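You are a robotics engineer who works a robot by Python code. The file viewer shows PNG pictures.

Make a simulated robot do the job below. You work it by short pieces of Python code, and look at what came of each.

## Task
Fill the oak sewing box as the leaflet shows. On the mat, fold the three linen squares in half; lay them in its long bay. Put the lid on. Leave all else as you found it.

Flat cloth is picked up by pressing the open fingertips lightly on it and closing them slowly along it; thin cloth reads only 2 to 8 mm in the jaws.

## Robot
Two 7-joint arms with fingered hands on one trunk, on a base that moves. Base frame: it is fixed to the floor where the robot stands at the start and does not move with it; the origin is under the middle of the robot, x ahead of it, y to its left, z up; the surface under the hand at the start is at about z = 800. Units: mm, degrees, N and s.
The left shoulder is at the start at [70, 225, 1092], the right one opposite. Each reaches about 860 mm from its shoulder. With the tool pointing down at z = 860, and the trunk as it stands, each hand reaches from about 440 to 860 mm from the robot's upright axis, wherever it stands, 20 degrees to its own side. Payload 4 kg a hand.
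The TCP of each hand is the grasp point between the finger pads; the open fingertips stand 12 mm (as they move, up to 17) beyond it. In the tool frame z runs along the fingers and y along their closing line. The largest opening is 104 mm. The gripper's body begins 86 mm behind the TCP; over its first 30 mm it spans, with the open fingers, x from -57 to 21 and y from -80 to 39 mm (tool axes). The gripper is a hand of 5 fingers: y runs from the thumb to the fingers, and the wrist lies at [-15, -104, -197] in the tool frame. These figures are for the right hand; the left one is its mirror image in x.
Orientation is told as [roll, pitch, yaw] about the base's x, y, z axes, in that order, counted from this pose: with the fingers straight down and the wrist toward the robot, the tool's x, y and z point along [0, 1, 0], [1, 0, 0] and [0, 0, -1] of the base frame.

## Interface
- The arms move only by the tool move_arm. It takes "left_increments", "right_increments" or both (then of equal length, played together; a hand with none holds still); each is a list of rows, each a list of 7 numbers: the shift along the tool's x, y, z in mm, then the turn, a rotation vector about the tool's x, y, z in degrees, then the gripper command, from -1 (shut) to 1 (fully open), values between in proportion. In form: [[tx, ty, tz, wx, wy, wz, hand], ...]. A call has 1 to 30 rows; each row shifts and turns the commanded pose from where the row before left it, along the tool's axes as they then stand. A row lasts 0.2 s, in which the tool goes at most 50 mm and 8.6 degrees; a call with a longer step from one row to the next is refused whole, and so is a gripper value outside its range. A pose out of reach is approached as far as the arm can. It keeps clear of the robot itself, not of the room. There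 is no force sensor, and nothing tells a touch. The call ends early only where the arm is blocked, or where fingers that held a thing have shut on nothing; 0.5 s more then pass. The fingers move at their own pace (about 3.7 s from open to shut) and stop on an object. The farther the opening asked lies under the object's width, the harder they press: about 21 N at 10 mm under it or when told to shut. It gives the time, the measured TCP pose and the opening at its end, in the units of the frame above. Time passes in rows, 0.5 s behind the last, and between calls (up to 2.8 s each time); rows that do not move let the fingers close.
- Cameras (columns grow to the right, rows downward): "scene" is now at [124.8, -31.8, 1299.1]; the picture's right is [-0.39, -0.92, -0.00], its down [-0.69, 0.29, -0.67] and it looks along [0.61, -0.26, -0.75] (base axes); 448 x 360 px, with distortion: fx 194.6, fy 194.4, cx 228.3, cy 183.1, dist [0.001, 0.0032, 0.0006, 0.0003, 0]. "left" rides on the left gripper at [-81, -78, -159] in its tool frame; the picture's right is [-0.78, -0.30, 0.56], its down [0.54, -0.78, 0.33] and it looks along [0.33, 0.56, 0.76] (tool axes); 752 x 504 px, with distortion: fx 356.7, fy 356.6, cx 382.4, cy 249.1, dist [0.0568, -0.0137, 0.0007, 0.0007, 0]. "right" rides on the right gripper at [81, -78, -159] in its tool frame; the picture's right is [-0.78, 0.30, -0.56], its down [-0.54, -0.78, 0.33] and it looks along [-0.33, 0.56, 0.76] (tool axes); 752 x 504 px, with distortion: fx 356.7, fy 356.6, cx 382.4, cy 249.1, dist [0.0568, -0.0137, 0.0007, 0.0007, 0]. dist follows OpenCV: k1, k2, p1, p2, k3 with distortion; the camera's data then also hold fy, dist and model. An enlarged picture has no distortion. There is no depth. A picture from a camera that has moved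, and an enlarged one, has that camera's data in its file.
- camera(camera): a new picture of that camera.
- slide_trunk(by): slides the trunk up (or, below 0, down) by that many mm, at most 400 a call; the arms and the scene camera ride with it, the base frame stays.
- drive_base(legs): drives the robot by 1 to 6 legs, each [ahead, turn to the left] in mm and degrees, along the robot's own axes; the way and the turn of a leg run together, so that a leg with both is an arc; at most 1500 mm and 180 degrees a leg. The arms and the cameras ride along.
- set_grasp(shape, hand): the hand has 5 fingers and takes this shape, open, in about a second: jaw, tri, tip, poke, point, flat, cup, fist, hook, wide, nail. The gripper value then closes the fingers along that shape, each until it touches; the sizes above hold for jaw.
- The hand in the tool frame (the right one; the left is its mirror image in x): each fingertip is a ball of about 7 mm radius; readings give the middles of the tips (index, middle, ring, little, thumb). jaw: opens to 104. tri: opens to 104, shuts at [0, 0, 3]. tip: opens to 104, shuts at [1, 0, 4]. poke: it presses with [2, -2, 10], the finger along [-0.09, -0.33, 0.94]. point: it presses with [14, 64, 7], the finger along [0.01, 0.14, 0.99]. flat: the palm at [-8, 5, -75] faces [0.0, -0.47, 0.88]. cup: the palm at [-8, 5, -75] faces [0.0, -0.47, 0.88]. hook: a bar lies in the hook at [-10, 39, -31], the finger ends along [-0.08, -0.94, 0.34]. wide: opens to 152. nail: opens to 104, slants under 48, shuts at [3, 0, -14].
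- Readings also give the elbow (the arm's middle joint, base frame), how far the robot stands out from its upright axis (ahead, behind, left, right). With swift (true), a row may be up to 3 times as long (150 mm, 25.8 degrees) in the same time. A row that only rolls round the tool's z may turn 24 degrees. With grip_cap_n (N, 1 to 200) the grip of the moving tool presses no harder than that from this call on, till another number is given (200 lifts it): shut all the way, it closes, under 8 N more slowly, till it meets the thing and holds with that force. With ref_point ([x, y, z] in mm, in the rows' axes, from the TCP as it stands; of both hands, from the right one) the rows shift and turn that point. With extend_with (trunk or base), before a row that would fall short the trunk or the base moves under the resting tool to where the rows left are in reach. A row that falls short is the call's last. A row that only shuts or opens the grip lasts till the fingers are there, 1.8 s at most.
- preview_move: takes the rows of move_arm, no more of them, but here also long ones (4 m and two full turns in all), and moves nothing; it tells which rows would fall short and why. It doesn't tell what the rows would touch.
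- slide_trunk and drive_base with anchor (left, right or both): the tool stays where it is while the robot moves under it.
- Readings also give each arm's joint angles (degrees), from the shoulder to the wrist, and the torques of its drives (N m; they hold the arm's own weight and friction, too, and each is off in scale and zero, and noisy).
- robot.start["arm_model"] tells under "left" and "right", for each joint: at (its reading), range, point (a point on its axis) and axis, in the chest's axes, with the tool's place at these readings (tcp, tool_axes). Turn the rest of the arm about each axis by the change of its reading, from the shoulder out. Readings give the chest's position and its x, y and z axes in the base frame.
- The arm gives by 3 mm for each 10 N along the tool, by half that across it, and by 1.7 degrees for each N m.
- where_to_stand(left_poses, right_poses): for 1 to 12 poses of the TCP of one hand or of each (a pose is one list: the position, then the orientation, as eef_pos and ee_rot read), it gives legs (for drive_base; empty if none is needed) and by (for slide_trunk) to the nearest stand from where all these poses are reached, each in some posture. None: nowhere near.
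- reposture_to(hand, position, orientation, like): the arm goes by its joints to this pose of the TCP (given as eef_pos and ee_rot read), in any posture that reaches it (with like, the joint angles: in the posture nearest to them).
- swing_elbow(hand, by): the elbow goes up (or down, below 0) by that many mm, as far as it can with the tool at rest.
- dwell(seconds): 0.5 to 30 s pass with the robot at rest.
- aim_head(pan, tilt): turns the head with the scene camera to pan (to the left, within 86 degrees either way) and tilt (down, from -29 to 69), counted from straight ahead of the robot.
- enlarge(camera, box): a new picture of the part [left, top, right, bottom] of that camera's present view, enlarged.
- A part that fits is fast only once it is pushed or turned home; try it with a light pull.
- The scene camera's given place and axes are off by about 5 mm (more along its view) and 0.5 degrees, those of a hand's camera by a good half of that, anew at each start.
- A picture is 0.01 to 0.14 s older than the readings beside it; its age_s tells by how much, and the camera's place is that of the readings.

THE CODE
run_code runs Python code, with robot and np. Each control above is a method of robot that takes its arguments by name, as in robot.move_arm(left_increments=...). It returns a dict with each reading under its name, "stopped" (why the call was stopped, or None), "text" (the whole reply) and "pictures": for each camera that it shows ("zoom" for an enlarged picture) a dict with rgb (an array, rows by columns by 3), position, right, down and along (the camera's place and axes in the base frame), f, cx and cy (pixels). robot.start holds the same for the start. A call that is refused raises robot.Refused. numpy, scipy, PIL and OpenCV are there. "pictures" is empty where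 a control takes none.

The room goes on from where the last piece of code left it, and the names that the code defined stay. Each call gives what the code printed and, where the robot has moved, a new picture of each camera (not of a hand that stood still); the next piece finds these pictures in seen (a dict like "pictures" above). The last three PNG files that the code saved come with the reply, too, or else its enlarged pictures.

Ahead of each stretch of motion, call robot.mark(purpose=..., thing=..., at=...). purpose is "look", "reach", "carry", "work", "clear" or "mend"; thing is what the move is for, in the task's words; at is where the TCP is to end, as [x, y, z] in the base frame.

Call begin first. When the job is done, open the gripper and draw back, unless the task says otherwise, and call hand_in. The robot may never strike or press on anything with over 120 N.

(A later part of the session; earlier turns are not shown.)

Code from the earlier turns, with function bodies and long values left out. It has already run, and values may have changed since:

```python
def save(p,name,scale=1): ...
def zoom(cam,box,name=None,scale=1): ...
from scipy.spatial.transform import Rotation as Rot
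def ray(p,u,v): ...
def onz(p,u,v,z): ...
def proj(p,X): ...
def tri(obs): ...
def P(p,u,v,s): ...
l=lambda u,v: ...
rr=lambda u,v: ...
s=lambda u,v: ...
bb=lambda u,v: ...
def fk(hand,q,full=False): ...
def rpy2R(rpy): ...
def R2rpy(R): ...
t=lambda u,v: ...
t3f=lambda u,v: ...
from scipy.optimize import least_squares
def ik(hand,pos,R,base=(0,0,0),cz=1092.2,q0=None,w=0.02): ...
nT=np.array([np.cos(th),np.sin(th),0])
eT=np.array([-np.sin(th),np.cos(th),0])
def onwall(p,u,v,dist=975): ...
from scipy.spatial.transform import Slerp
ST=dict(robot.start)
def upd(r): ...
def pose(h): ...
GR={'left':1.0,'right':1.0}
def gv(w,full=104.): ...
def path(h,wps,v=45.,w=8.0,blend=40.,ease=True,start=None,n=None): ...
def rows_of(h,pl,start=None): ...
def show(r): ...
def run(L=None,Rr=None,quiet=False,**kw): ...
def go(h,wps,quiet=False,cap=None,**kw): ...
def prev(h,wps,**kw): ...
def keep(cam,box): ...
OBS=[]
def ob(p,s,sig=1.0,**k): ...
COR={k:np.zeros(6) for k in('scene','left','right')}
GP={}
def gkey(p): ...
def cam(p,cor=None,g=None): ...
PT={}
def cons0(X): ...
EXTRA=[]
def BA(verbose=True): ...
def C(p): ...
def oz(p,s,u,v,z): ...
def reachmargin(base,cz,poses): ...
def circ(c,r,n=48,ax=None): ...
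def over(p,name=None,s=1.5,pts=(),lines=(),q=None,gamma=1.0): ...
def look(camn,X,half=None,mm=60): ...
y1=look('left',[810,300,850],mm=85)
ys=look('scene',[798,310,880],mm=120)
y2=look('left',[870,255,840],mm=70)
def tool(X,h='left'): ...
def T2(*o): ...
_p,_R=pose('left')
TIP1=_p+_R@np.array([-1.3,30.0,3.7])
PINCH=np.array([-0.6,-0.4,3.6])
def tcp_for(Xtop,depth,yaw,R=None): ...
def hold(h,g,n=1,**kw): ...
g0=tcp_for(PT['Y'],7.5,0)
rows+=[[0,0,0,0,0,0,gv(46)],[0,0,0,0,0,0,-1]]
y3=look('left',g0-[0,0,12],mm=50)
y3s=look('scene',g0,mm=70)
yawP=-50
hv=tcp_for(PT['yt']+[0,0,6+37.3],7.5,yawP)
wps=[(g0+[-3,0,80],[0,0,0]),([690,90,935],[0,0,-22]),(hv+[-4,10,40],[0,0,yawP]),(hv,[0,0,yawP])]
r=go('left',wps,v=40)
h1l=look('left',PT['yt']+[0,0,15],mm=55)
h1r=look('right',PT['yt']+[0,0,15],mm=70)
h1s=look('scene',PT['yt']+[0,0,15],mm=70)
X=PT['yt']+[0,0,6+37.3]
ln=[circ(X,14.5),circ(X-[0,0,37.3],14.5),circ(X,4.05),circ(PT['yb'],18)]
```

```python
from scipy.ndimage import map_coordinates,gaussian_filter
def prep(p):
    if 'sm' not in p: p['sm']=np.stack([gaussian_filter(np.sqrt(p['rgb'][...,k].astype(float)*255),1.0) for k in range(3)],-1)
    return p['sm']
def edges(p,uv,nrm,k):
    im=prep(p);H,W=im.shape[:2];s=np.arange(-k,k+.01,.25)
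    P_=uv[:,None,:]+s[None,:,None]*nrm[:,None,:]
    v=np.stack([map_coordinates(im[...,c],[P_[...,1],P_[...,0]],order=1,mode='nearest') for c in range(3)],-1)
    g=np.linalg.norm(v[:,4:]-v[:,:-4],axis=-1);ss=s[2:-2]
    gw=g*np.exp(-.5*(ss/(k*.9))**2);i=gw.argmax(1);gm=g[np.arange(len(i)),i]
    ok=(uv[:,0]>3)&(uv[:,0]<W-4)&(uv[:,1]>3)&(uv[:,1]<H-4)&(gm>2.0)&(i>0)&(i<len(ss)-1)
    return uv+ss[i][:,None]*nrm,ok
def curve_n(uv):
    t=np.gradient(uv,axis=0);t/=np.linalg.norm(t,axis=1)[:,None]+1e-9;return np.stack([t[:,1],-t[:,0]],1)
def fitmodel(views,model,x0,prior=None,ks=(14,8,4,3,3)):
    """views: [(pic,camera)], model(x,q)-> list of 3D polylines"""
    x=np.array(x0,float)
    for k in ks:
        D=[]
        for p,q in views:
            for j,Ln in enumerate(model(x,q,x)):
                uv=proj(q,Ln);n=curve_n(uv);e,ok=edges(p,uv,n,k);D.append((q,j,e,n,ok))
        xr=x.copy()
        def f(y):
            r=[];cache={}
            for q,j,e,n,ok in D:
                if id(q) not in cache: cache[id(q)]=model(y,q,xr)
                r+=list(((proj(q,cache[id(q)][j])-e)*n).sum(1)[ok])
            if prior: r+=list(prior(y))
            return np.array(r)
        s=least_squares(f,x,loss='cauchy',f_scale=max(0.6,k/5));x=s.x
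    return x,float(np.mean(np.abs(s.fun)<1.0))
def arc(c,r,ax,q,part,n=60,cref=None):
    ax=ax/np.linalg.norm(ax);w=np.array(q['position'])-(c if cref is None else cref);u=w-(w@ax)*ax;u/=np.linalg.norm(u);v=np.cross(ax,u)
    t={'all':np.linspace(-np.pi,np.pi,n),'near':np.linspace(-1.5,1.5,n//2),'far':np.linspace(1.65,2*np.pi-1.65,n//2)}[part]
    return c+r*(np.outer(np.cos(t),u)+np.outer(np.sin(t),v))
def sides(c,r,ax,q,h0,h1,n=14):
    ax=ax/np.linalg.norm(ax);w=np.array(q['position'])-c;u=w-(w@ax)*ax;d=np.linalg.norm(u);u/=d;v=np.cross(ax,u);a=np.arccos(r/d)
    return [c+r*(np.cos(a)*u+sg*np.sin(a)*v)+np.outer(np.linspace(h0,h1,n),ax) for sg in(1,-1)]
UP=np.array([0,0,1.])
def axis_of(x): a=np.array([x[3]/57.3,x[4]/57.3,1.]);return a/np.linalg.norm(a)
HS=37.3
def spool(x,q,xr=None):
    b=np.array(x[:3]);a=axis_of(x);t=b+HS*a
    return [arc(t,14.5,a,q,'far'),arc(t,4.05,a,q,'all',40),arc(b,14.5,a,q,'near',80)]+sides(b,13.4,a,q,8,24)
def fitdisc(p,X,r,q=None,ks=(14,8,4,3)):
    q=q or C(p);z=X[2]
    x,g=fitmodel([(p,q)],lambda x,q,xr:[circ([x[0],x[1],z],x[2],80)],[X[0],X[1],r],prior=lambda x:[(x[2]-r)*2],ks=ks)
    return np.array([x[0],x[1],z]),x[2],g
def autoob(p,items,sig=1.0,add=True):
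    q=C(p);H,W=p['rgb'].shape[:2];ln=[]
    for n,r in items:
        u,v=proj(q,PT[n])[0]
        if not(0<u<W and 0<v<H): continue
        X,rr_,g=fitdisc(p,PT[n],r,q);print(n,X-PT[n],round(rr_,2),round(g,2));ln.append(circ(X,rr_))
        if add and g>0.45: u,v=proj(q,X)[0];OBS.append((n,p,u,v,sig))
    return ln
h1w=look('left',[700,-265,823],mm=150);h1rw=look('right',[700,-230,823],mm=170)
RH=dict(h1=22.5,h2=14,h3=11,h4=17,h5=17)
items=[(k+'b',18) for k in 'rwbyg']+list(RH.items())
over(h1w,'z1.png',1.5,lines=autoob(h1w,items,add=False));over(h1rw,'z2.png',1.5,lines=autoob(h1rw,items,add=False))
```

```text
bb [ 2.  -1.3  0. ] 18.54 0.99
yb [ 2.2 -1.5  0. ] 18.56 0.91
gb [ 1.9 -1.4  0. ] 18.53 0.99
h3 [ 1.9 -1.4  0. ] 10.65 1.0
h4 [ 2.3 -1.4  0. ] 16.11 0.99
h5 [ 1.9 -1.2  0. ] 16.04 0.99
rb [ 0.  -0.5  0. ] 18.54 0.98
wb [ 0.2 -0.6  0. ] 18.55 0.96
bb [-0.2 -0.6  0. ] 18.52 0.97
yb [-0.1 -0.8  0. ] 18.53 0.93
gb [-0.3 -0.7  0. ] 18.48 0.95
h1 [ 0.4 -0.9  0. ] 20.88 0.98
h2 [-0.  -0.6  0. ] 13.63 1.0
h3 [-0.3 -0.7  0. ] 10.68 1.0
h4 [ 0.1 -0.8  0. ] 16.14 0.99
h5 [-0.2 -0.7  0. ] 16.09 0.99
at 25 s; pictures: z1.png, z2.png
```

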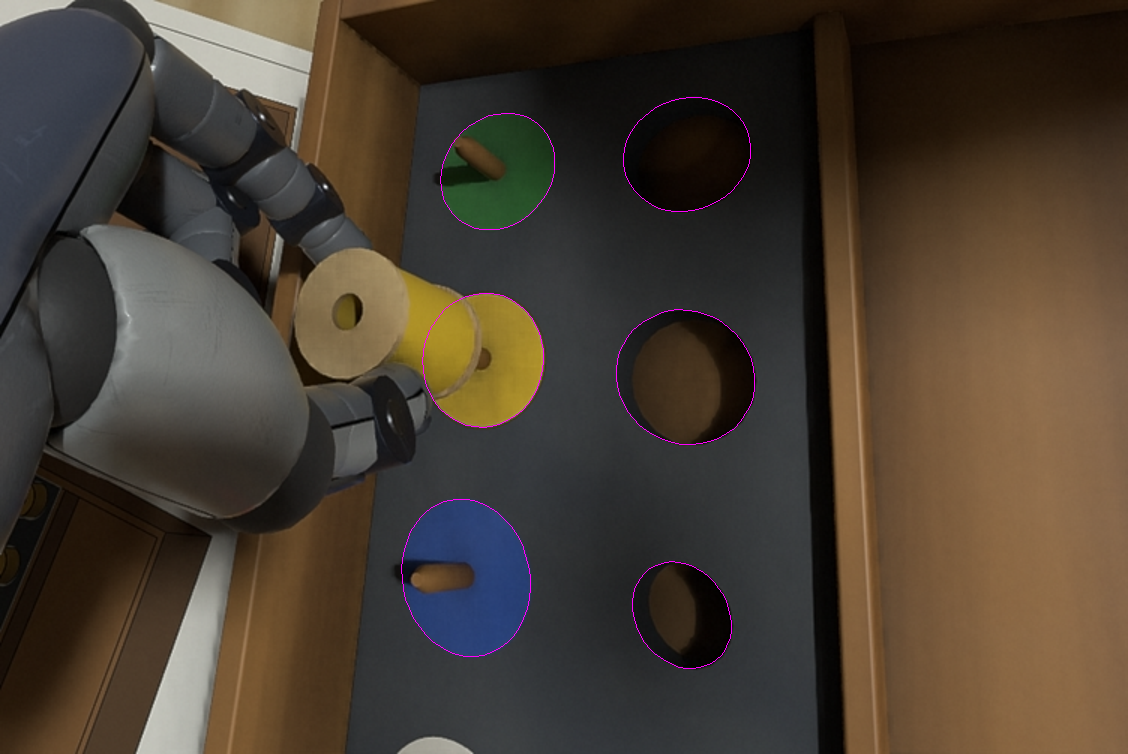

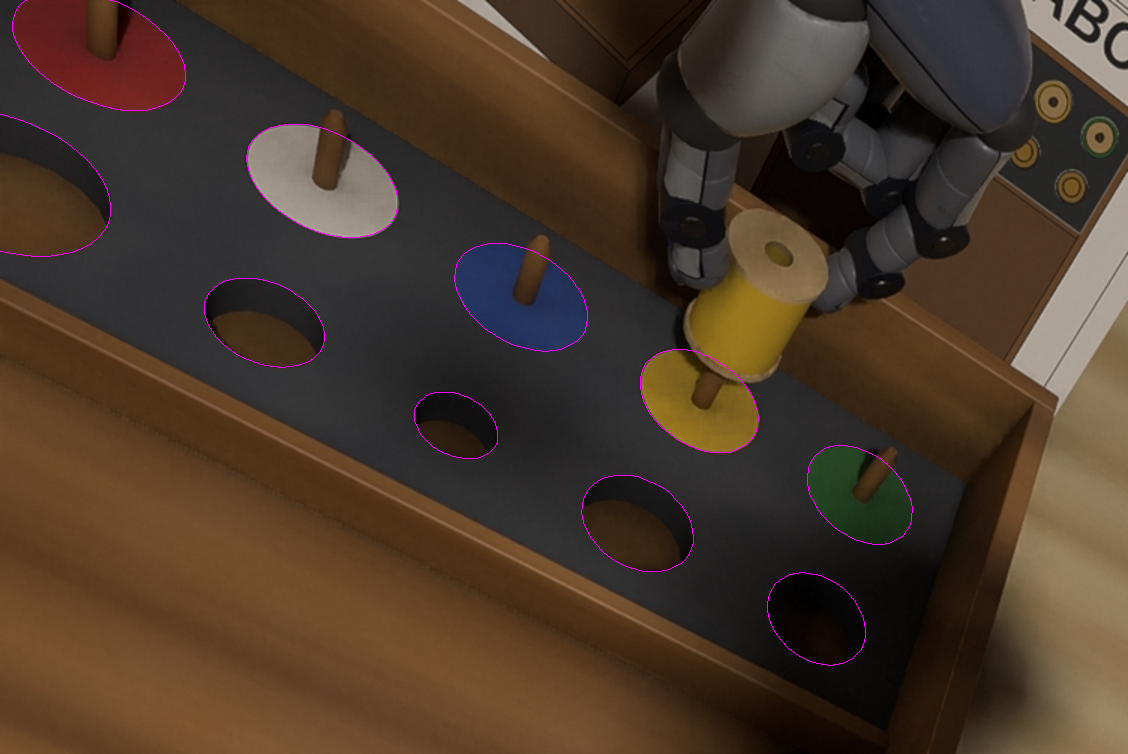

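```python
_gk_old=gkey
def gkey(p): return p.get('grp') or _gk_old(p)
_keep_old=keep
def grp_now(c): 
    if c=='scene': return (c,)+tuple(int(x) for x in np.round(np.r_[ST['head pan, tilt'],np.array(ST['chest position'])/5]))
    return (c,)+tuple(int(x) for x in np.round(np.r_[ST[c+'_eef_pos']]/2))+('n',)
def keep(c,box):
    p=_keep_old(c,box);p['grp']=grp_now(c);return p
for p_ in (h1l,h1r,h1w,h1rw): p_['grp']=grp_now(p_['cam'])
RH=dict(h1=20.9,h2=13.6,h3=10.7,h4=16.1,h5=16.1)
items=[(k+'b',18.5) for k in 'rwbyg']+list(RH.items())
autoob(h1w,items,0.6);autoob(h1rw,items,0.6)
ob(h1w,1.5,1.5,bt=(417,580),gt=(461,145));ob(h1rw,1.5,1.5,wt=(335,113),bt=(542,239),gt=(891,452),cfr=(1058,399))
BA(False);print({k:np.round(v,2).tolist() for k,v in COR.items()});print(GP[gkey(h1w)],GP[gkey(h1rw)]);print({k:PT[k] for k in('yb','yt','cfr','Y')})
x0=np.r_[PT['yt']+[0,0,4],0,0]
x,g=fitmodel([(h1l,C(h1l)),(h1r,C(h1r))],spool,x0);print(x,g,'off',x[:3]-PT['yt'],'tool',tool(x[:3]))
x1,g=fitmodel([(h1l,C(h1l))],spool,x);print(x1,g)
x2,g=fitmodel([(h1r,C(h1r))],spool,x);print(x2,g)
over(h1l,'z1.png',1.5,lines=spool(x,C(h1l))+[circ(PT['yb'],18.5)]);over(h1r,'z2.png',1.5,lines=spool(x,C(h1r))+[circ(PT['yb'],18.5)]);
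```

```text
bb [ 2.  -1.3  0. ] 18.54 1.0
yb [ 2.2 -1.5  0. ] 18.56 0.92
gb [ 1.9 -1.4  0. ] 18.54 1.0
h3 [ 1.9 -1.4  0. ] 10.65 1.0
h4 [ 2.3 -1.4  0. ] 16.11 1.0
h5 [ 1.9 -1.2  0. ] 16.04 1.0
rb [ 0.  -0.5  0. ] 18.53 1.0
wb [ 0.2 -0.6  0. ] 18.56 0.97
bb [-0.2 -0.6  0. ] 18.52 0.99
yb [-0.1 -0.8  0. ] 18.54 0.94
gb [-0.3 -0.7  0. ] 18.48 0.95
h1 [ 0.5 -0.9  0. ] 20.86 1.0
h2 [-0.  -0.6  0. ] 13.62 1.0
h3 [-0.3 -0.7  0. ] 10.68 1.0
h4 [ 0.1 -0.8  0. ] 16.14 1.0
h5 [-0.2 -0.7  0. ] 16.09 1.0
{'scene': [1.76, 4.47, -0.76, 0.15, 0.21, -0.24], 'left': [-0.96, 1.36, 1.49, -0.25, -0.01, 0.31], 'right': [-0.03, -0.29, -3.95, 0.12, 0.22, 0.08]}
[-0.4  0.4  0.1 -0.   0.1  0. ] [ 0.   0.2  0.1 -0.  -0.   0. ]
{'yb': array([ 727.7, -265. ,  822.1]), 'yt': array([ 727.7, -264.9,  847.3]), 'cfr': array([ 781.4, -353.8,  869.6]), 'Y': array([798. , 309.2, 841.7])}
[ 727.2 -264.8  852.4    1.3   -0.4] 0.7007874015748031 off [-0.5  0.1  5.1] tool [-0.4  0.9 33.5]
[ 726.7 -264.6  853.8    0.2   -0.5] 0.944
[ 723.4 -265.4  856.4    0.4   -0.6] 0.9291338582677166
at 25 s; pictures: z1.png, z2.png
```

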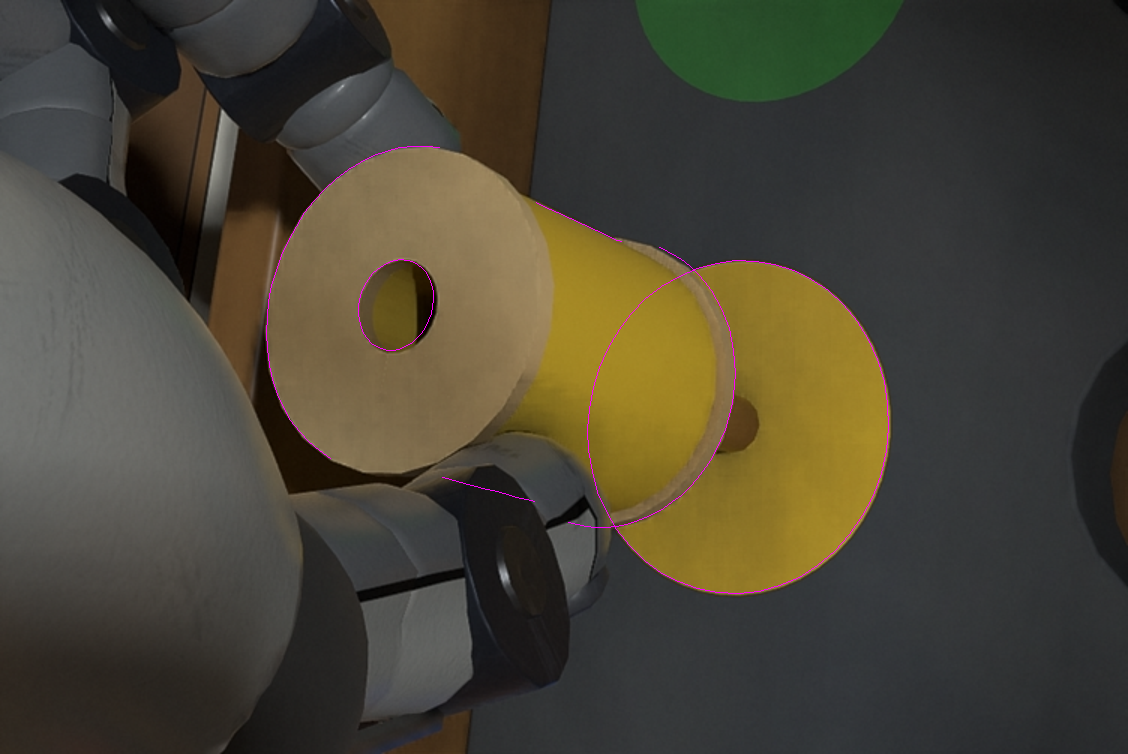

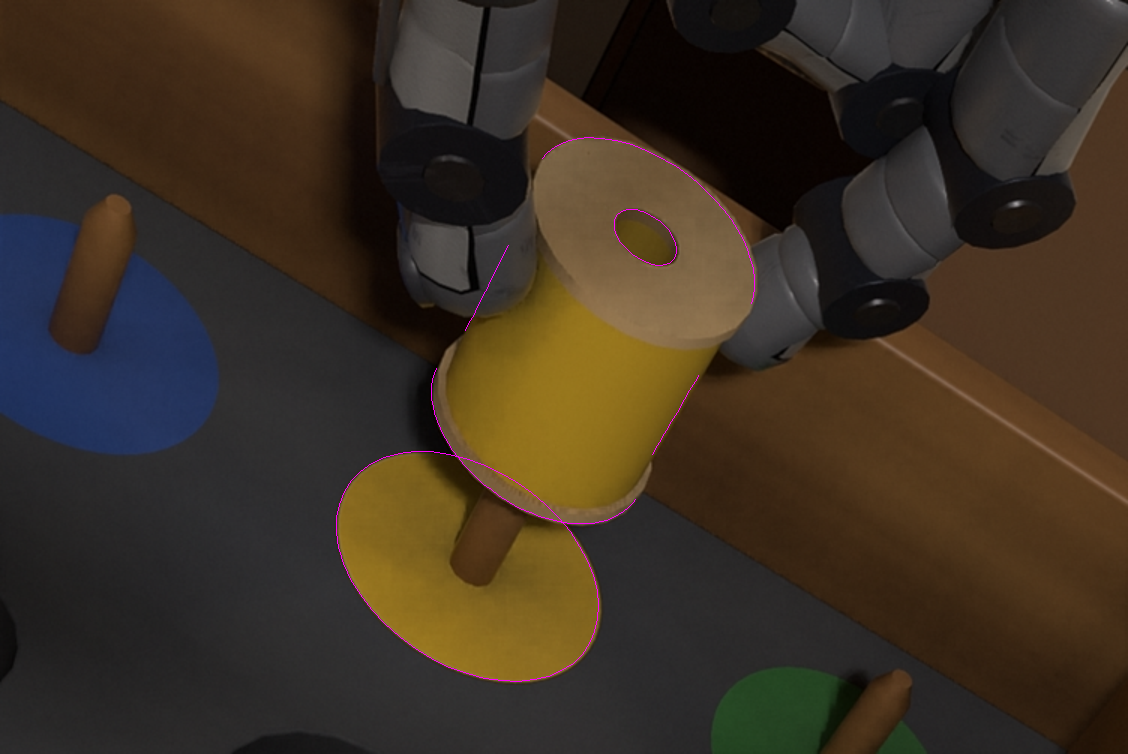

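```python
def spool_s(x,q,xr=None):
    b=np.array(x[:3]);a=axis_of(x);t=b+x[5]*a
    return [arc(t,x[6],a,q,'far'),arc(t,x[7],a,q,'all',40),arc(b,x[6],a,q,'near',80)]+sides(b,x[8],a,q,8,24)
xs,g=fitmodel([(h1l,C(h1l)),(h1r,C(h1r))],spool_s,np.r_[727.8,-264.7,851.4,0.3,-0.5,37.7,14.65,4.1,13.5],ks=(3,3,2));print(np.round(xs,2).tolist(),g)
HS,RF,RB,RBody=xs[5:]
def spool(x,q,xr=None): return spool_s(np.r_[x[:5],HS,RF,RB,RBody],q)
p,R=pose('left');d=PT['yb']+[0,0,2.5]-xs[:3];print(d)
robot.mark(purpose="carry", thing="yellow spool", at=(p+d).tolist())
r=go('left',[(p+[d[0],d[1],-3],None),(p+d,None)],v=6,blend=2)
h2r=look('right',PT['yt']+[0,0,0],mm=80)
x,g=fitmodel([(h2r,C(h2r))],spool,np.r_[PT['yb']+[0,0,2.5],0,0]);print(x,g)
over(h2r,'z2.png',1.5,lines=spool(x,C(h2r))+[circ(PT['yb'],18.5)]);
```

```text
[727.73, -264.73, 851.83, -0.19, -0.38, 38.28, 14.49, 4.12, 13.51] 0.9603174603174603
[ -0.   -0.3 -27.2]
t 26.8 stopped=None
 left [728.0, -264.5, 858.9] [0.2, 0.1, -49.9] w=24.0 q=[71.0, 7.8, -59.4, 61.5, 49.6, -68.0, 15.6] elbow=[527.0, 92.0, 994.0]
 right [466.5, -394.9, 1033.2] [-0.2, 0.3, 0.1] w=103.7 q=[-21.9, 130.1, 32.4, 118.2, 105.1, -44.3, 33.2] elbow=[76.0, -514.0, 1290.0]
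 base [80.6, -14.0, -19.9] chest [79.3, -14.1, 1091.3]
[ 728.5 -265.7  825.5   -0.1   -0.5] 0.9444444444444444
at 27 s; pictures: scene, left, z2.png
```

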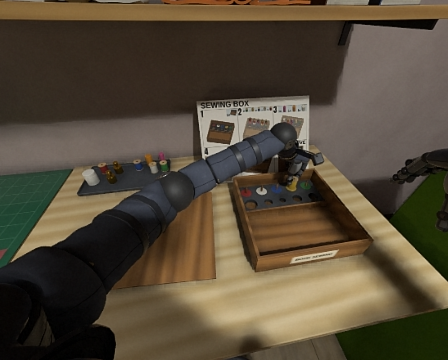

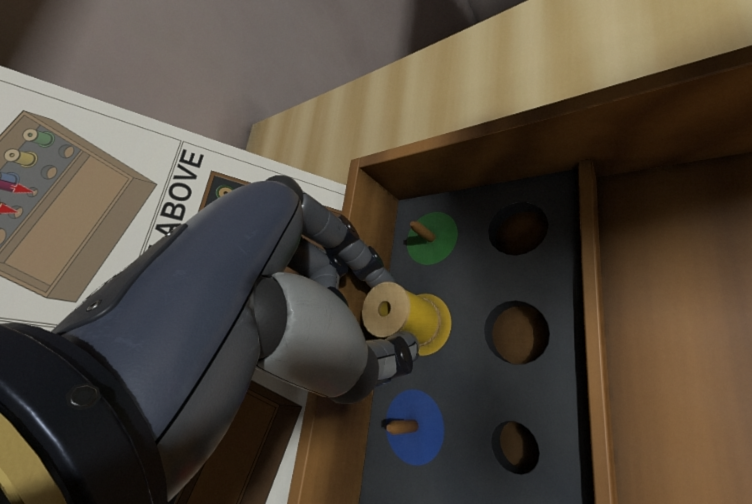

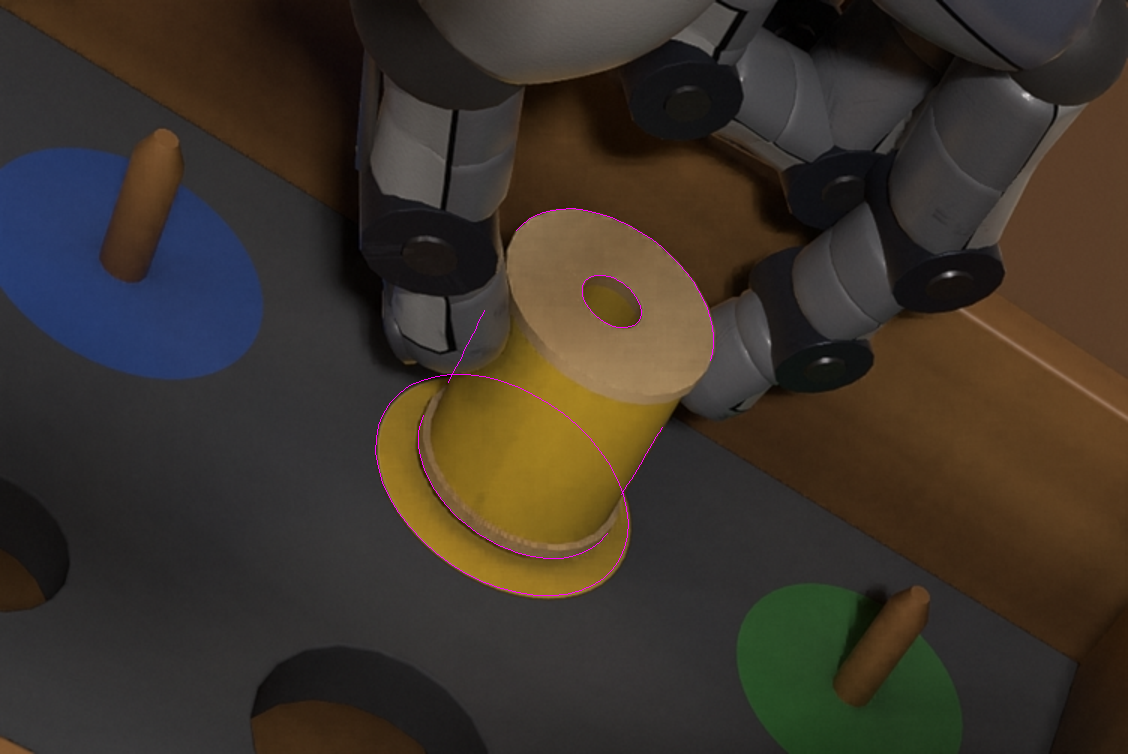

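```python
pp,RRr=h1w['tcp'],h1w['R']
for n,a_,b_ in [('thIP',(396,422),(692,223)),('DIP',(324,192),(880,285)),('PIP',(258,111),(942,240)),('mPIP',(236,205),(884,196))]:
    X,e=T2((h1w,1.5,*a_),(h1rw,1.5,*b_));print(n,RRr.T@(X-pp),e)
def handmodel(w):
    h=w/2
    S=[(-1,h+6.7,3.7,7),(-1.5,h+12,-2.5,7.5),(-2,h+16,-9,9),(-4,h*.75+21,-22,8.5),(-5,h*.5+30,-34,10.5),(-7,h*.3+28,-55,10),(-8,27,-76,13),
       (0,-h-7.5,3,7.5),(1,-h-12,7,4),(0.5,-h-12,-6,8.5),(1,-h-15.5,-16,11.5),(0,-h*.8-20,-40,12),
       (11,6,-29,9.5),(11,30,-36,10.5),(11,18,-33,9),(27,3,-35,9.5),(27,27,-40,10.5),(43,0,-47,9),(43,20,-50,10),(10,28,-76,13),(28,26,-76,13),(45,22,-78,13)]
    return np.array(S,float)
SIZ=dict(Y=(14.5,),W=(14.5,),G=(14.5,),B=(14.5,),Rd=(14.5,),O=(12,),Pk=(9,),J=(19.5,),W1=(14.5,),W2=(14.5,))
CYL={k:[(PT[k].copy(),SIZ[k][0])] for k in('W','G','B','Rd','O','Pk','J')}
for k in('W1','W2'): CYL[k]=[(PT[k].copy(),8.6),(PT[k]-[0,0,20],14.5)]
CYL['Y']=[(PT['yb']+[0,0,HS],14.5)]
def boxwalls():
    c=PT['cfl'];n1=c@nT;e1=c@eT;e0=PT['cfr']@eT;n0=n1-304
    return [((n1-7,n1),(e0,e1),c[2]),((n0,n1),(e1-7,e1),c[2]),((n0,n1),(e0,e0+7),c[2]),((n0,n0+7),(e0,e1),c[2])]
def clear(tcp,R,w,skip=(),up=40):
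    best=(99,None)
    for dz in np.arange(0,up+1,8):
        S=handmodel(w);Cn=tcp+[0,0,dz]+S[:,:3]@R.T;r=S[:,3]
        cand=[(967-Cn@nT-r,'wall')]
        for k,L in CYL.items():
            if k in skip: continue
            for top,rad in L:
                a=np.linalg.norm(Cn[:,:2]-top[:2],axis=1)-rad;b=Cn[:,2]-top[2]
                cand.append((np.hypot(np.maximum(a,0),np.maximum(b,0))-r,k))
        for (n0,n1),(e0,e1),zt in boxwalls():
            n=Cn@nT;e=Cn@eT
            cand.append((np.sqrt(np.maximum(np.maximum(n0-n,n-n1),0)**2+np.maximum(np.maximum(e0-e,e-e1),0)**2+np.maximum(Cn[:,2]-zt,0)**2)-r,'box'))
        for d,k in cand:
            if d.min()<best[0]: best=(round(float(d.min()),1),k,int(d.argmin()))
    return best
for k,skip in (('B',('B',)),('W',('W','B')),('G',('G','W','B')),('G',('G',)),('Rd',('Rd',))):
    print(k,skip,[(y,clear(tcp_for(PT[k],7.5,y),rpy2R([0,0,y]),40,skip)[:2]) for y in range(-50,51,10)])
```

```text
thIP [ -9.7 -30.5 -18.7] [0.2, 0.2]
DIP [-5.9 30.  -6.6] [0.2, 0.2]
PIP [-12.5  34.6 -36. ] [0.8, 0.8]
mPIP [  3.1  22.9 -30.3] [0.2, 0.2]
B ('B',) [(-50, (-9.0, 'O')), (-40, (-6.6, 'O')), (-30, (-1.1, 'O')), (-20, (5.1, 'O')), (-10, (11.5, 'O')), (0, (13.2, 'wall')), (10, (11.8, 'wall')), (20, (11.7, 'wall')), (30, (12.8, 'wall')), (40, (15.2, 'wall')), (50, (18.6, 'wall'))]
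W ('W', 'B') [(-50, (-4.7, 'G')), (-40, (0.5, 'G')), (-30, (3.0, 'Pk')), (-20, (2.3, 'Pk')), (-10, (4.2, 'Pk')), (0, (8.0, 'Pk')), (10, (4.6, 'O')), (20, (-0.6, 'O')), (30, (-4.1, 'O')), (40, (-4.5, 'O')), (50, (-1.6, 'O'))]
G ('G', 'W', 'B') [(-50, (8.2, 'Pk')), (-40, (9.8, 'Pk')), (-30, (10.2, 'Pk')), (-20, (8.3, 'Pk')), (-10, (6.5, 'Pk')), (0, (0.2, 'Pk')), (10, (-5.8, 'Pk')), (20, (-9.0, 'Pk')), (30, (-9.0, 'Pk')), (40, (-4.9, 'Pk')), (50, (0.2, 'Pk'))]
G ('G',) [(-50, (-5.0, 'W')), (-40, (-0.0, 'W')), (-30, (5.4, 'W')), (-20, (8.3, 'Pk')), (-10, (6.5, 'Pk')), (0, (0.2, 'Pk')), (10, (-5.8, 'Pk')), (20, (-9.0, 'Pk')), (30, (-9.0, 'Pk')), (40, (-4.9, 'Pk')), (50, (0.2, 'Pk'))]
Rd ('Rd',) [(-50, (0.4, 'wall')), (-40, (1.8, 'wall')), (-30, (3.4, 'J')), (-20, (0.4, 'J')), (-10, (-0.5, 'J')), (0, (0.8, 'J')), (10, (4.1, 'J')), (20, (8.8, 'J')), (30, (14.1, 'wall')), (40, (16.5, 'wall')), (50, (17.7, 'W2'))]
at 27 s; pictures: none, as the robot has not moved
```

```python
PINCH=np.array([-0.4,0.5,3.6])
def leave_and_reach(k,yaw,wopen,wpick,depth,thing,prevthing):
    p,R=pose('left');g=tcp_for(PT[k],depth,yaw)
    robot.mark(purpose="clear", thing=prevthing, at=(p+[0,0,35]).tolist())
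    hold('left',gv(wopen),quiet=True)
    robot.mark(purpose="reach", thing=thing, at=g.tolist())
    y0=R2rpy(R)[2]
    mid=np.array([700,90,925.])
    wps=[([p[0],p[1],912],None,gv(wopen)),(mid,[0,0,(y0+yaw)/2],gv(wpick)),([g[0],g[1],905],[0,0,yaw]),(g,[0,0,yaw])]
    pl=path('left',wps,v=42,blend=22)
    # gentle start and end
    pl=slow_ends(pl,pose('left'),12,9)
    return run(rows_of('left',pl)),g
def slow_ends(pl,start,v0,v1,d0=22,d1=34):
    """resample a path so that its first d0 mm and last d1 mm go slowly"""
    Ps=np.array([start[0]]+[x[0] for x in pl]);Rs=Rot.from_matrix(np.array([start[1]]+[x[1] for x in pl]));Gs=[pl[0][2]]+[x[2] for x in pl]
    return pl
def dense(h,wps,blend=25.,start=None):
    return path(h,wps,v=2.,w=0.4,blend=blend,ease=False,start=start)
def timed(h,wps,v=42.,w=7.5,blend=25.,v0=8.,v1=6.,acc=14.,dec=10.,slow0=0.,slow1=0.,start=None):
    """rows with a trapezoid speed profile; the first slow0 and last slow1 mm at v0, v1"""
    st=start if start is not None else pose(h);pl=[(st[0],st[1],GR[h])]+dense(h,wps,blend,st)
    Ps=np.array([x[0] for x in pl]);Rs=Rot.from_matrix(np.array([x[1] for x in pl]));G=np.array([x[2] for x in pl])
    ds=np.maximum(np.maximum(np.linalg.norm(np.diff(Ps,axis=0),axis=1),np.degrees((Rs[:-1].inv()*Rs[1:]).magnitude())*v/w),1e-4)
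    s=np.r_[0,np.cumsum(ds)];sm=(s[1:]+s[:-1])/2
    vv=np.minimum(v,np.minimum(np.sqrt(v0**2+2*acc*np.maximum(sm-slow0,0)),np.sqrt(v1**2+2*dec*np.maximum(s[-1]-slow1-sm,0))))
    t=np.r_[0,np.cumsum(ds/vv)];n=max(1,int(np.ceil(t[-1]-0.05)));ts=np.linspace(0,t[-1],n+1)[1:];sl=Slerp(t,Rs)
    return [(np.array([np.interp(a,t,Ps[:,k]) for k in range(3)]),sl(min(a,t[-1])).as_matrix(),float(np.interp(a,t,G))) for a in ts]
def mv(h,wps,quiet=False,cap=None,pre=[],post=[],**kw):
    rows=[[0,0,0,0,0,0,g] for g in pre]
    if pre: GR[h]=pre[-1]
    rows+=rows_of(h,timed(h,wps,**kw))+[[0,0,0,0,0,0,g] for g in post]
    a={} if cap is None else dict(grip_cap_n=cap)
    return run(rows,None,quiet,**a) if h=='left' else run(None,rows,quiet,**a)
def leave_and_reach(k,yaw,wopen,wpick,depth,thing,prevthing):
    p,R=pose('left');g=tcp_for(PT[k],depth,yaw)
    robot.mark(purpose="clear", thing=prevthing, at=(p+[0,0,35]).tolist())
    hold('left',gv(wopen),quiet=True)
    robot.mark(purpose="reach", thing=thing, at=g.tolist())
    y0=R2rpy(R)[2];mid=np.array([700,90,925.])
    wps=[([p[0],p[1],915],None,gv(wopen)),(mid,[0,0,(y0+yaw)/2],gv(wpick)),([g[0],g[1],910],[0,0,yaw]),(g,[0,0,yaw])]
    return mv('left',wps,v=46,blend=28,v0=12,v1=9,slow0=10,slow1=15),g
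r,g0=leave_and_reach('G',-20,35,41,7.5,'green spool','yellow spool')
y3=look('left',g0-[0,0,12],mm=60)
x,g=fitmodel([(y3,C(y3))],spool,np.r_[PT['G']-[0,0,HS],0,0],prior=lambda x:[x[3]*5,x[4]*5,(x[2]-PT['G'][2]+HS)*3]);print(x,g,tool(x[:3]))
over(y3,'z1.png',1.5,lines=spool(x,C(y3)))
h3r=look('right',PT['yt'],mm=110)
x,g=fitmodel([(h3r,C(h3r))],spool,np.r_[PT['yb'],0,0]);print('yellow',x[:3]-PT['yb'],x[3:],g)
over(h3r,'z2.png',1.5,lines=spool(x,C(h3r)));
```

```text
t 32.7 stopped=None
 left [853.4, 228.3, 837.4] [0.0, -0.2, -20.1] w=39.7 q=[54.6, 57.6, -41.6, 68.7, 65.7, -61.6, 1.4] elbow=[466.9, 374.0, 995.0]
 right [466.5, -394.7, 1033.2] [-0.2, 0.3, 0.1] w=103.7 q=[-21.9, 130.1, 32.3, 118.2, 105.0, -44.2, 33.2] elbow=[76.0, -514.0, 1290.0]
 base [80.6, -14.0, -19.9] chest [79.3, -13.9, 1091.7]
[854.1 227.3 803.7  -0.    0. ] 0.9645390070921985 [-0.7  0.9 33.7]
yellow [-20.   -2.4  16.7] [ 5.1 -0.8] 0.7142857142857143
at 33 s; pictures: scene, left, z1.png, z2.png
```

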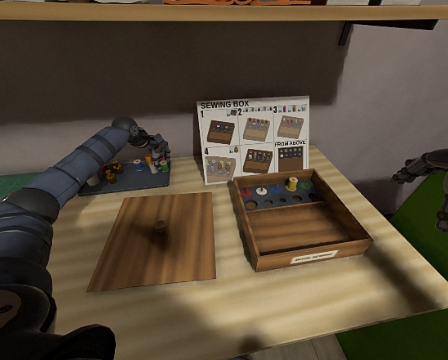

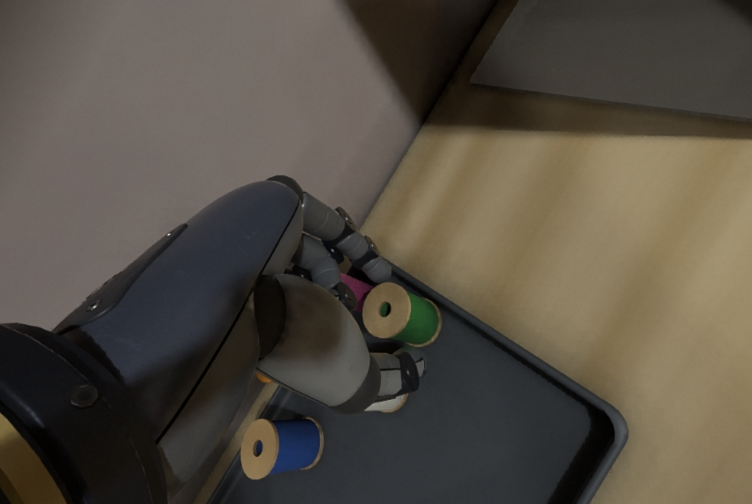

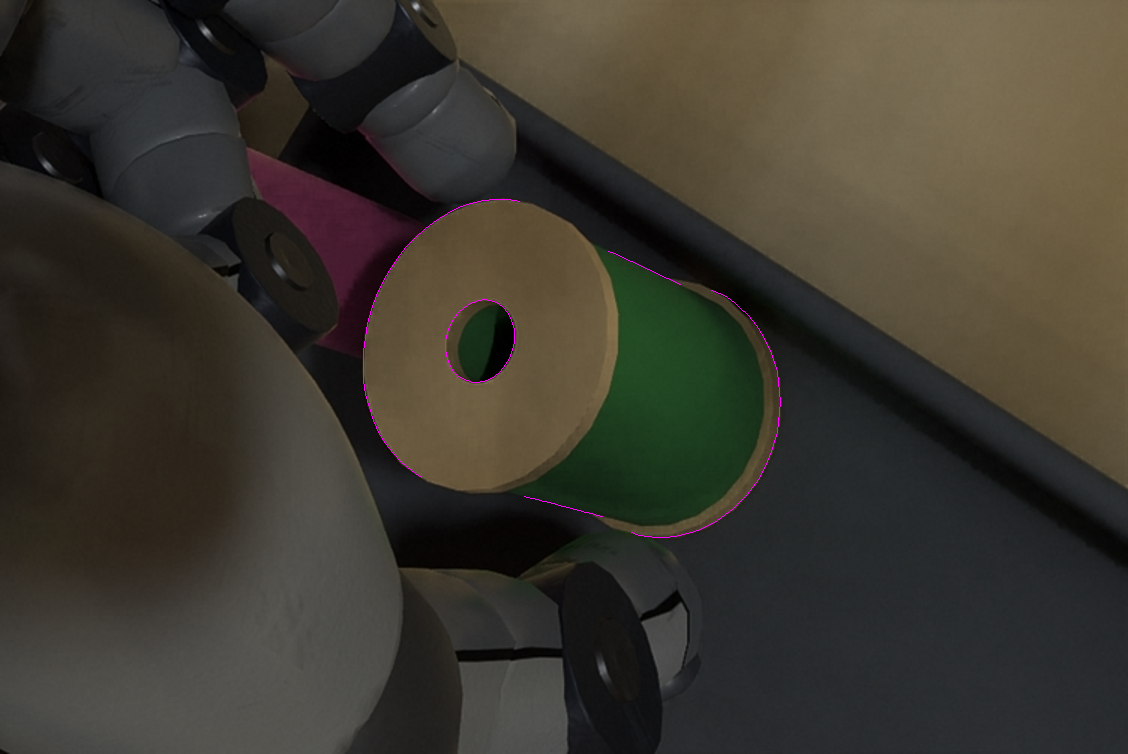

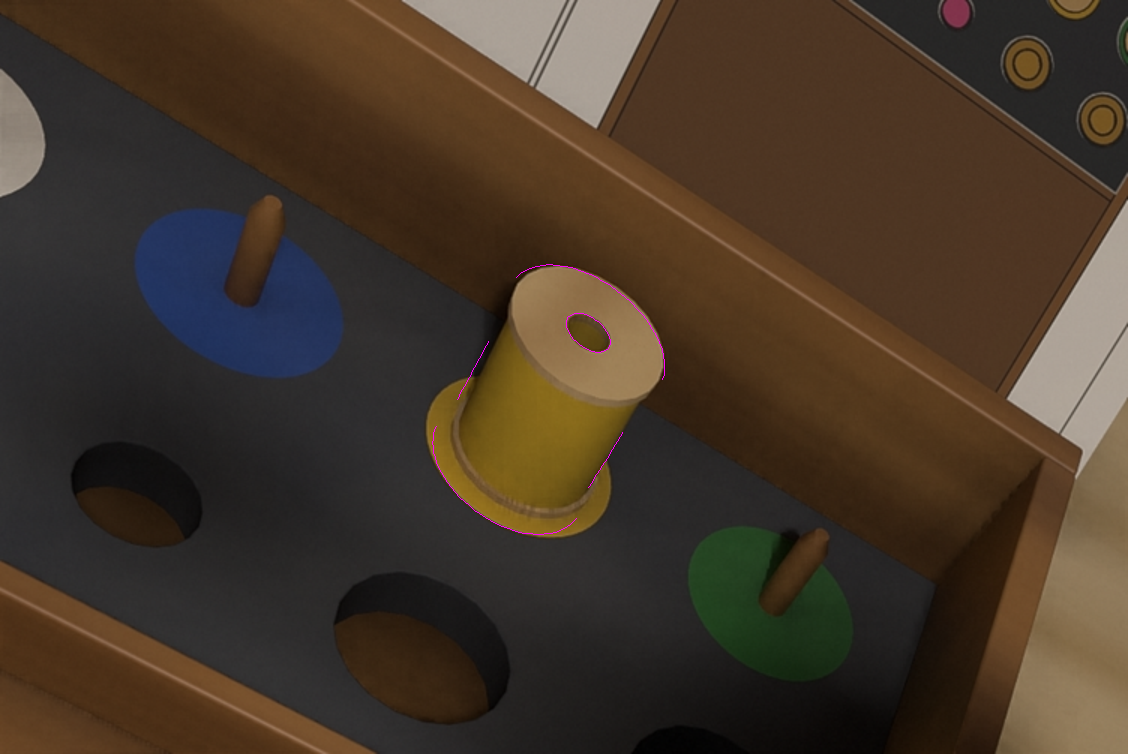

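```python
x,g=fitmodel([(h3r,C(h3r))],spool,np.r_[PT['yb'],0,0],ks=(5,3,2));print('yellow',x[:3]-PT['yb'],x[3:],g)
CYL['Y']=[(PT['yb']+[0,0,HS],14.5)]
def scanplace(X,H,depth,w,skip,yaws=range(-70,1,10),lifts=(2,6,10,14)):
    for lift in lifts:
        print(lift,[(y,)+clear(tcp_for(X+[0,0,H+lift],depth,y),rpy2R([0,0,y]),w,skip)[::2] for y in yaws])
scanplace(PT['gb'],HS,7.5,34,('G',))
scanplace(PT['bb'],HS,7.5,34,('B',))
scanplace(PT['rb'],HS,7.5,34,('Rd',))
for y in (-30,-40,-50): print(y,ik('left',tcp_for(PT['gt']+[0,0,44],7.5,y),rpy2R([0,0,y]),base=(79.3,-13.9,-20),q0=[73.4,7.9,-58.8,62.3,50.9,-70.6,15.9]))
```

```text
yellow [ 0.6 -0.5 -0.3] [-0.2 -0.1] 0.9708029197080292
2 [(-70, -7.9, 2), (-60, -6.7, 2), (-50, -4.5, 2), (-40, -1.5, 2), (-30, -2.6, 2), (-20, -6.1, 2), (-10, -8.7, 2), (0, -9.0, 2)]
6 [(-70, -6.7, 2), (-60, -6.0, 2), (-50, -4.1, 2), (-40, -1.2, 2), (-30, -2.3, 2), (-20, -5.5, 2), (-10, -7.0, 2), (0, -7.0, 2)]
10 [(-70, -2.9, 2), (-60, -2.6, 2), (-50, -1.5, 2), (-40, 0.6, 2), (-30, -0.2, 2), (-20, -2.3, 2), (-10, -3.6, 1), (0, -5.0, 1)]
14 [(-70, -1.3, 1), (-60, -0.4, 1), (-50, 1.4, 1), (-40, 3.5, 2), (-30, 2.3, 1), (-20, -0.4, 1), (-10, -2.3, 1), (0, -3.2, 1)]
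2 [(-70, 3.0, 2), (-60, 5.3, 2), (-50, 6.5, 2), (-40, 1.7, 2), (-30, -2.5, 2), (-20, -5.9, 2), (-10, -8.6, 2), (0, -9.0, 2)]
6 [(-70, 5.8, 2), (-60, 7.6, 2), (-50, 6.6, 2), (-40, 1.9, 2), (-30, -2.2, 2), (-20, -5.3, 2), (-10, -7.0, 2), (0, -7.0, 2)]
10 [(-70, 8.6, 1), (-60, 10.5, 1), (-50, 7.6, 2), (-40, 3.3, 2), (-30, -0.1, 2), (-20, -2.3, 2), (-10, -3.5, 1), (0, -4.9, 1)]
14 [(-70, 11.1, 1), (-60, 12.7, 1), (-50, 9.4, 2), (-40, 5.6, 2), (-30, 2.4, 1), (-20, -0.3, 1), (-10, -2.2, 1), (0, -3.1, 1)]
2 [(-70, -6.5, 10), (-60, -6.3, 10), (-50, -5.2, 10), (-40, -3.0, 10), (-30, -2.3, 2), (-20, -5.7, 2), (-10, -8.4, 2), (0, -9.0, 2)]
6 [(-70, -4.7, 9), (-60, -3.5, 9), (-50, -1.8, 10), (-40, -0.2, 10), (-30, -2.0, 2), (-20, -5.2, 2), (-10, -6.9, 2), (0, -7.0, 2)]
10 [(-70, -3.7, 9), (-60, -2.7, 9), (-50, -0.8, 9), (-40, 1.8, 9), (-30, -0.0, 2), (-20, -2.2, 2), (-10, -3.3, 1), (0, -4.7, 1)]
14 [(-70, -0.6, 9), (-60, 0.1, 9), (-50, 1.4, 9), (-40, 3.6, 9), (-30, 2.6, 1), (-20, -0.1, 1), (-10, -2.0, 1), (0, -3.0, 1)]
-30 (array([ 78.5,  -6. , -62.4,  44.1,  39.7, -70.2,  36.3]), np.float64(0.0070378324436494635))
-40 (array([ 78.1,  -4.5, -60.9,  44.2,  45.2, -67. ,  24.1]), np.float64(0.007022831114154307))
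-50 (array([ 78.1,  -4. , -58.8,  42.1,  51.4, -64.8,  10.3]), np.float64(0.010835527745131104))
at 33 s; pictures: none, as the robot has not moved
```

```python
def grab_carry(thing,X,H,depth,yaw,gap,cap=8,zmid=935,inhand=None):
    """X: point over which the part's bottom is to hang by gap"""
    p,R=pose('left');y0=R2rpy(R)[2]
    hv=tcp_for(X+[0,0,gap+H],depth,yaw)
    robot.mark(purpose="carry", thing=thing, at=hv.tolist())
    r=hold('left',-1,quiet=True,grip_cap_n=cap);print('width',r['left_grip_width'])
    wps=[([p[0],p[1],zmid-8],None),([692,90,zmid],[0,0,(y0+yaw)/2]),([hv[0],hv[1],zmid-5],[0,0,yaw]),(hv,[0,0,yaw])]
    return mv('left',wps,v=44,blend=26,v0=10,v1=7,slow0=8,slow1=5)
def spoolcheck(k,gap=6):
    X=PT[k+'t'];a_=look('left',X+[0,0,15],mm=55);b_=look('right',X+[0,0,15],mm=70)
    res=[]
    qa,qb=C(a_),C(b_)
    # tie each camera to the disc as seen now
    for p_,q_ in((a_,qa),(b_,qb)):
        D,rr_,g=fitdisc(p_,PT[k+'b'],18.5,q_);print(' disc',p_['cam'],D-PT[k+'b'],round(rr_,2),round(g,2))
        if g>0.5: q_['position']=q_['position']-(D-PT[k+'b'])
    p,R=pose('left');b0=p+R@np.array([-0.4,0.9,34.])+(qa['position']-C(a_)['position'])
    x,g=fitmodel([(a_,qa),(b_,qb)],spool,np.r_[b0,0,0],ks=(8,5,3,3));print('spool',x[:3]-X,x[3:],round(g,2))
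    over(a_,'z1.png',1.2,lines=spool(x,qa)+[circ(PT[k+'b'],18.5)],q=qa);over(b_,'z2.png',1.2,lines=spool(x,qb)+[circ(PT[k+'b'],18.5)],q=qb)
    return x
r=grab_carry('green spool',PT['gt'],HS,7.5,-37,6)
x=spoolcheck('g')
```

```text
width 22.4
t 38.8 stopped=None
 left [737.6, -319.9, 887.9] [0.0, 0.3, -36.8] w=22.4 q=[82.6, -3.4, -72.4, 43.7, 53.7, -64.6, 31.1] elbow=[515.0, 26.0, 1055.0]
 right [466.5, -395.0, 1033.3] [-0.2, 0.2, 0.1] w=103.7 q=[-21.9, 130.1, 32.4, 118.2, 105.2, -44.3, 33.1] elbow=[76.0, -514.0, 1290.0]
 base [80.6, -14.0, -19.9] chest [79.2, -14.2, 1091.1]
 disc left [0.3 0.6 0. ] 18.46 0.92
 disc right [-0.1 -0.1  0. ] 18.54 0.96
spool [-1.1 -0.5  8.1] [ 0.4 -0.2] 0.86
at 39 s; pictures: scene, left, z1.png, z2.png
```

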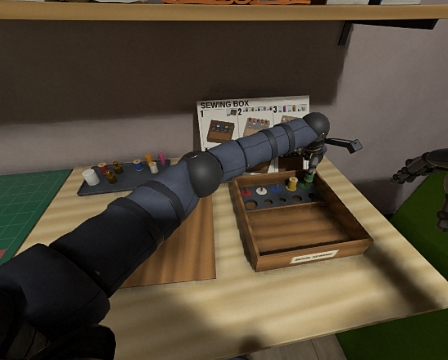

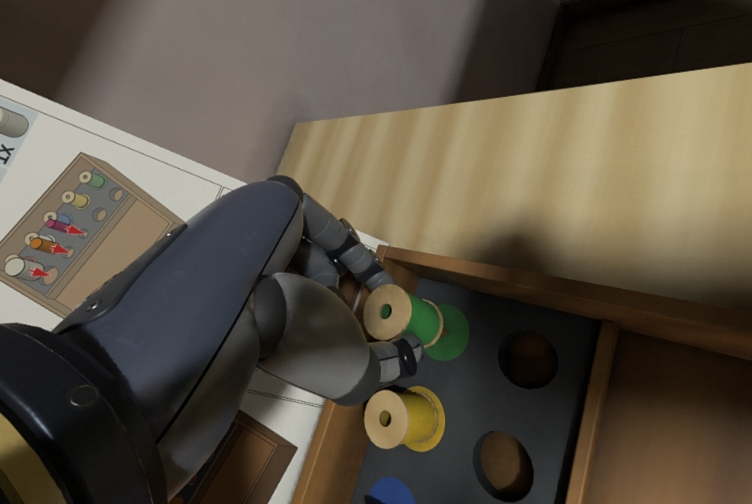

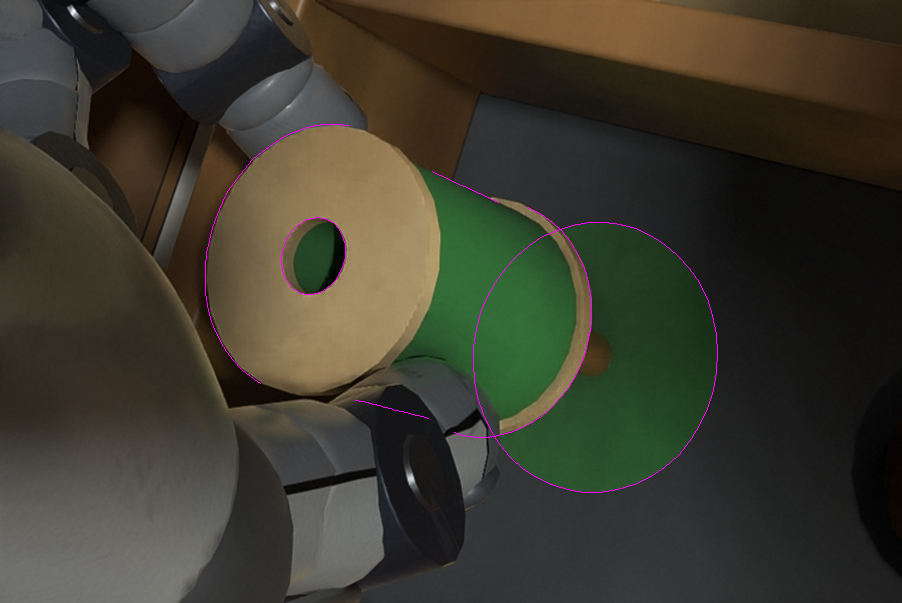

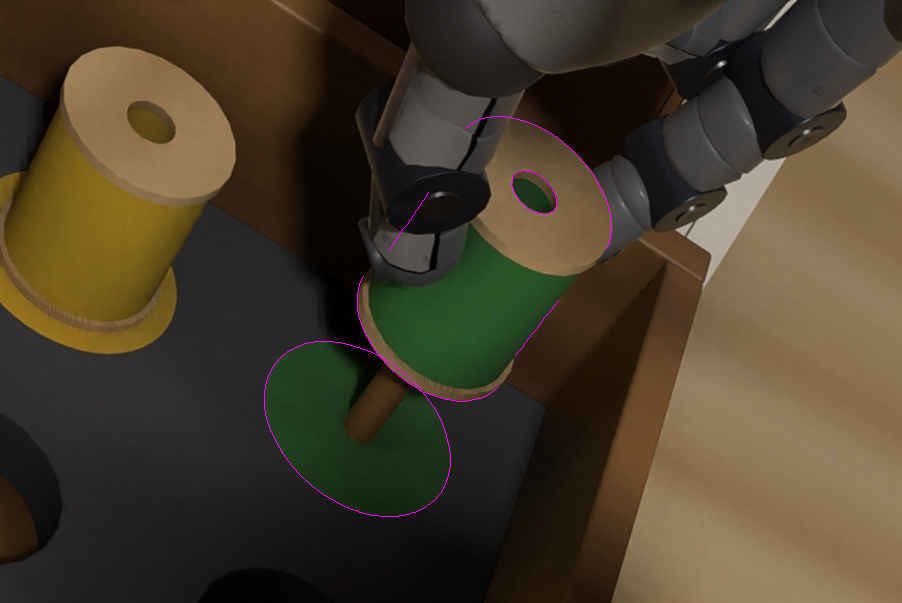

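```python
def lower(thing,dx,dy,dz,v=7):
    p,R=pose('left');d=np.array([dx,dy,dz])
    robot.mark(purpose="carry", thing=thing, at=(p+d).tolist())
    return go('left',[(p+[dx,dy,-2.5],None),(p+d,None)],v=v,blend=2)
r=lower('green spool',0.7,0.5,-22)
h2r=look('right',PT['gt'],mm=80);h2l=look('left',PT['gt'],mm=70)
x,g=fitmodel([(h2r,C(h2r)),(h2l,C(h2l))],spool,np.r_[PT['gb']+[0,0,10.5],0,0],ks=(6,4,3));print(x[:3]-PT['gb'],x[3:],g)
over(h2r,'z2.png',1.2,lines=spool(x,C(h2r)));
```

```text
t 40.3 stopped=None
 left [738.2, -319.2, 865.8] [-0.1, 0.2, -36.8] w=22.4 q=[84.5, -2.5, -82.9, 43.4, 61.4, -59.2, 34.0] elbow=[518.0, 29.0, 1061.0]
 right [466.6, -394.9, 1033.3] [-0.2, 0.3, 0.1] w=103.7 q=[-21.8, 130.1, 32.4, 118.1, 105.3, -44.4, 33.0] elbow=[76.0, -513.0, 1289.0]
 base [80.6, -14.0, -19.9] chest [79.3, -14.1, 1090.3]
[-0.2  0.8 10.5] [1.5 0.6] 0.9173228346456693
at 40 s; pictures: scene, left, z2.png
```

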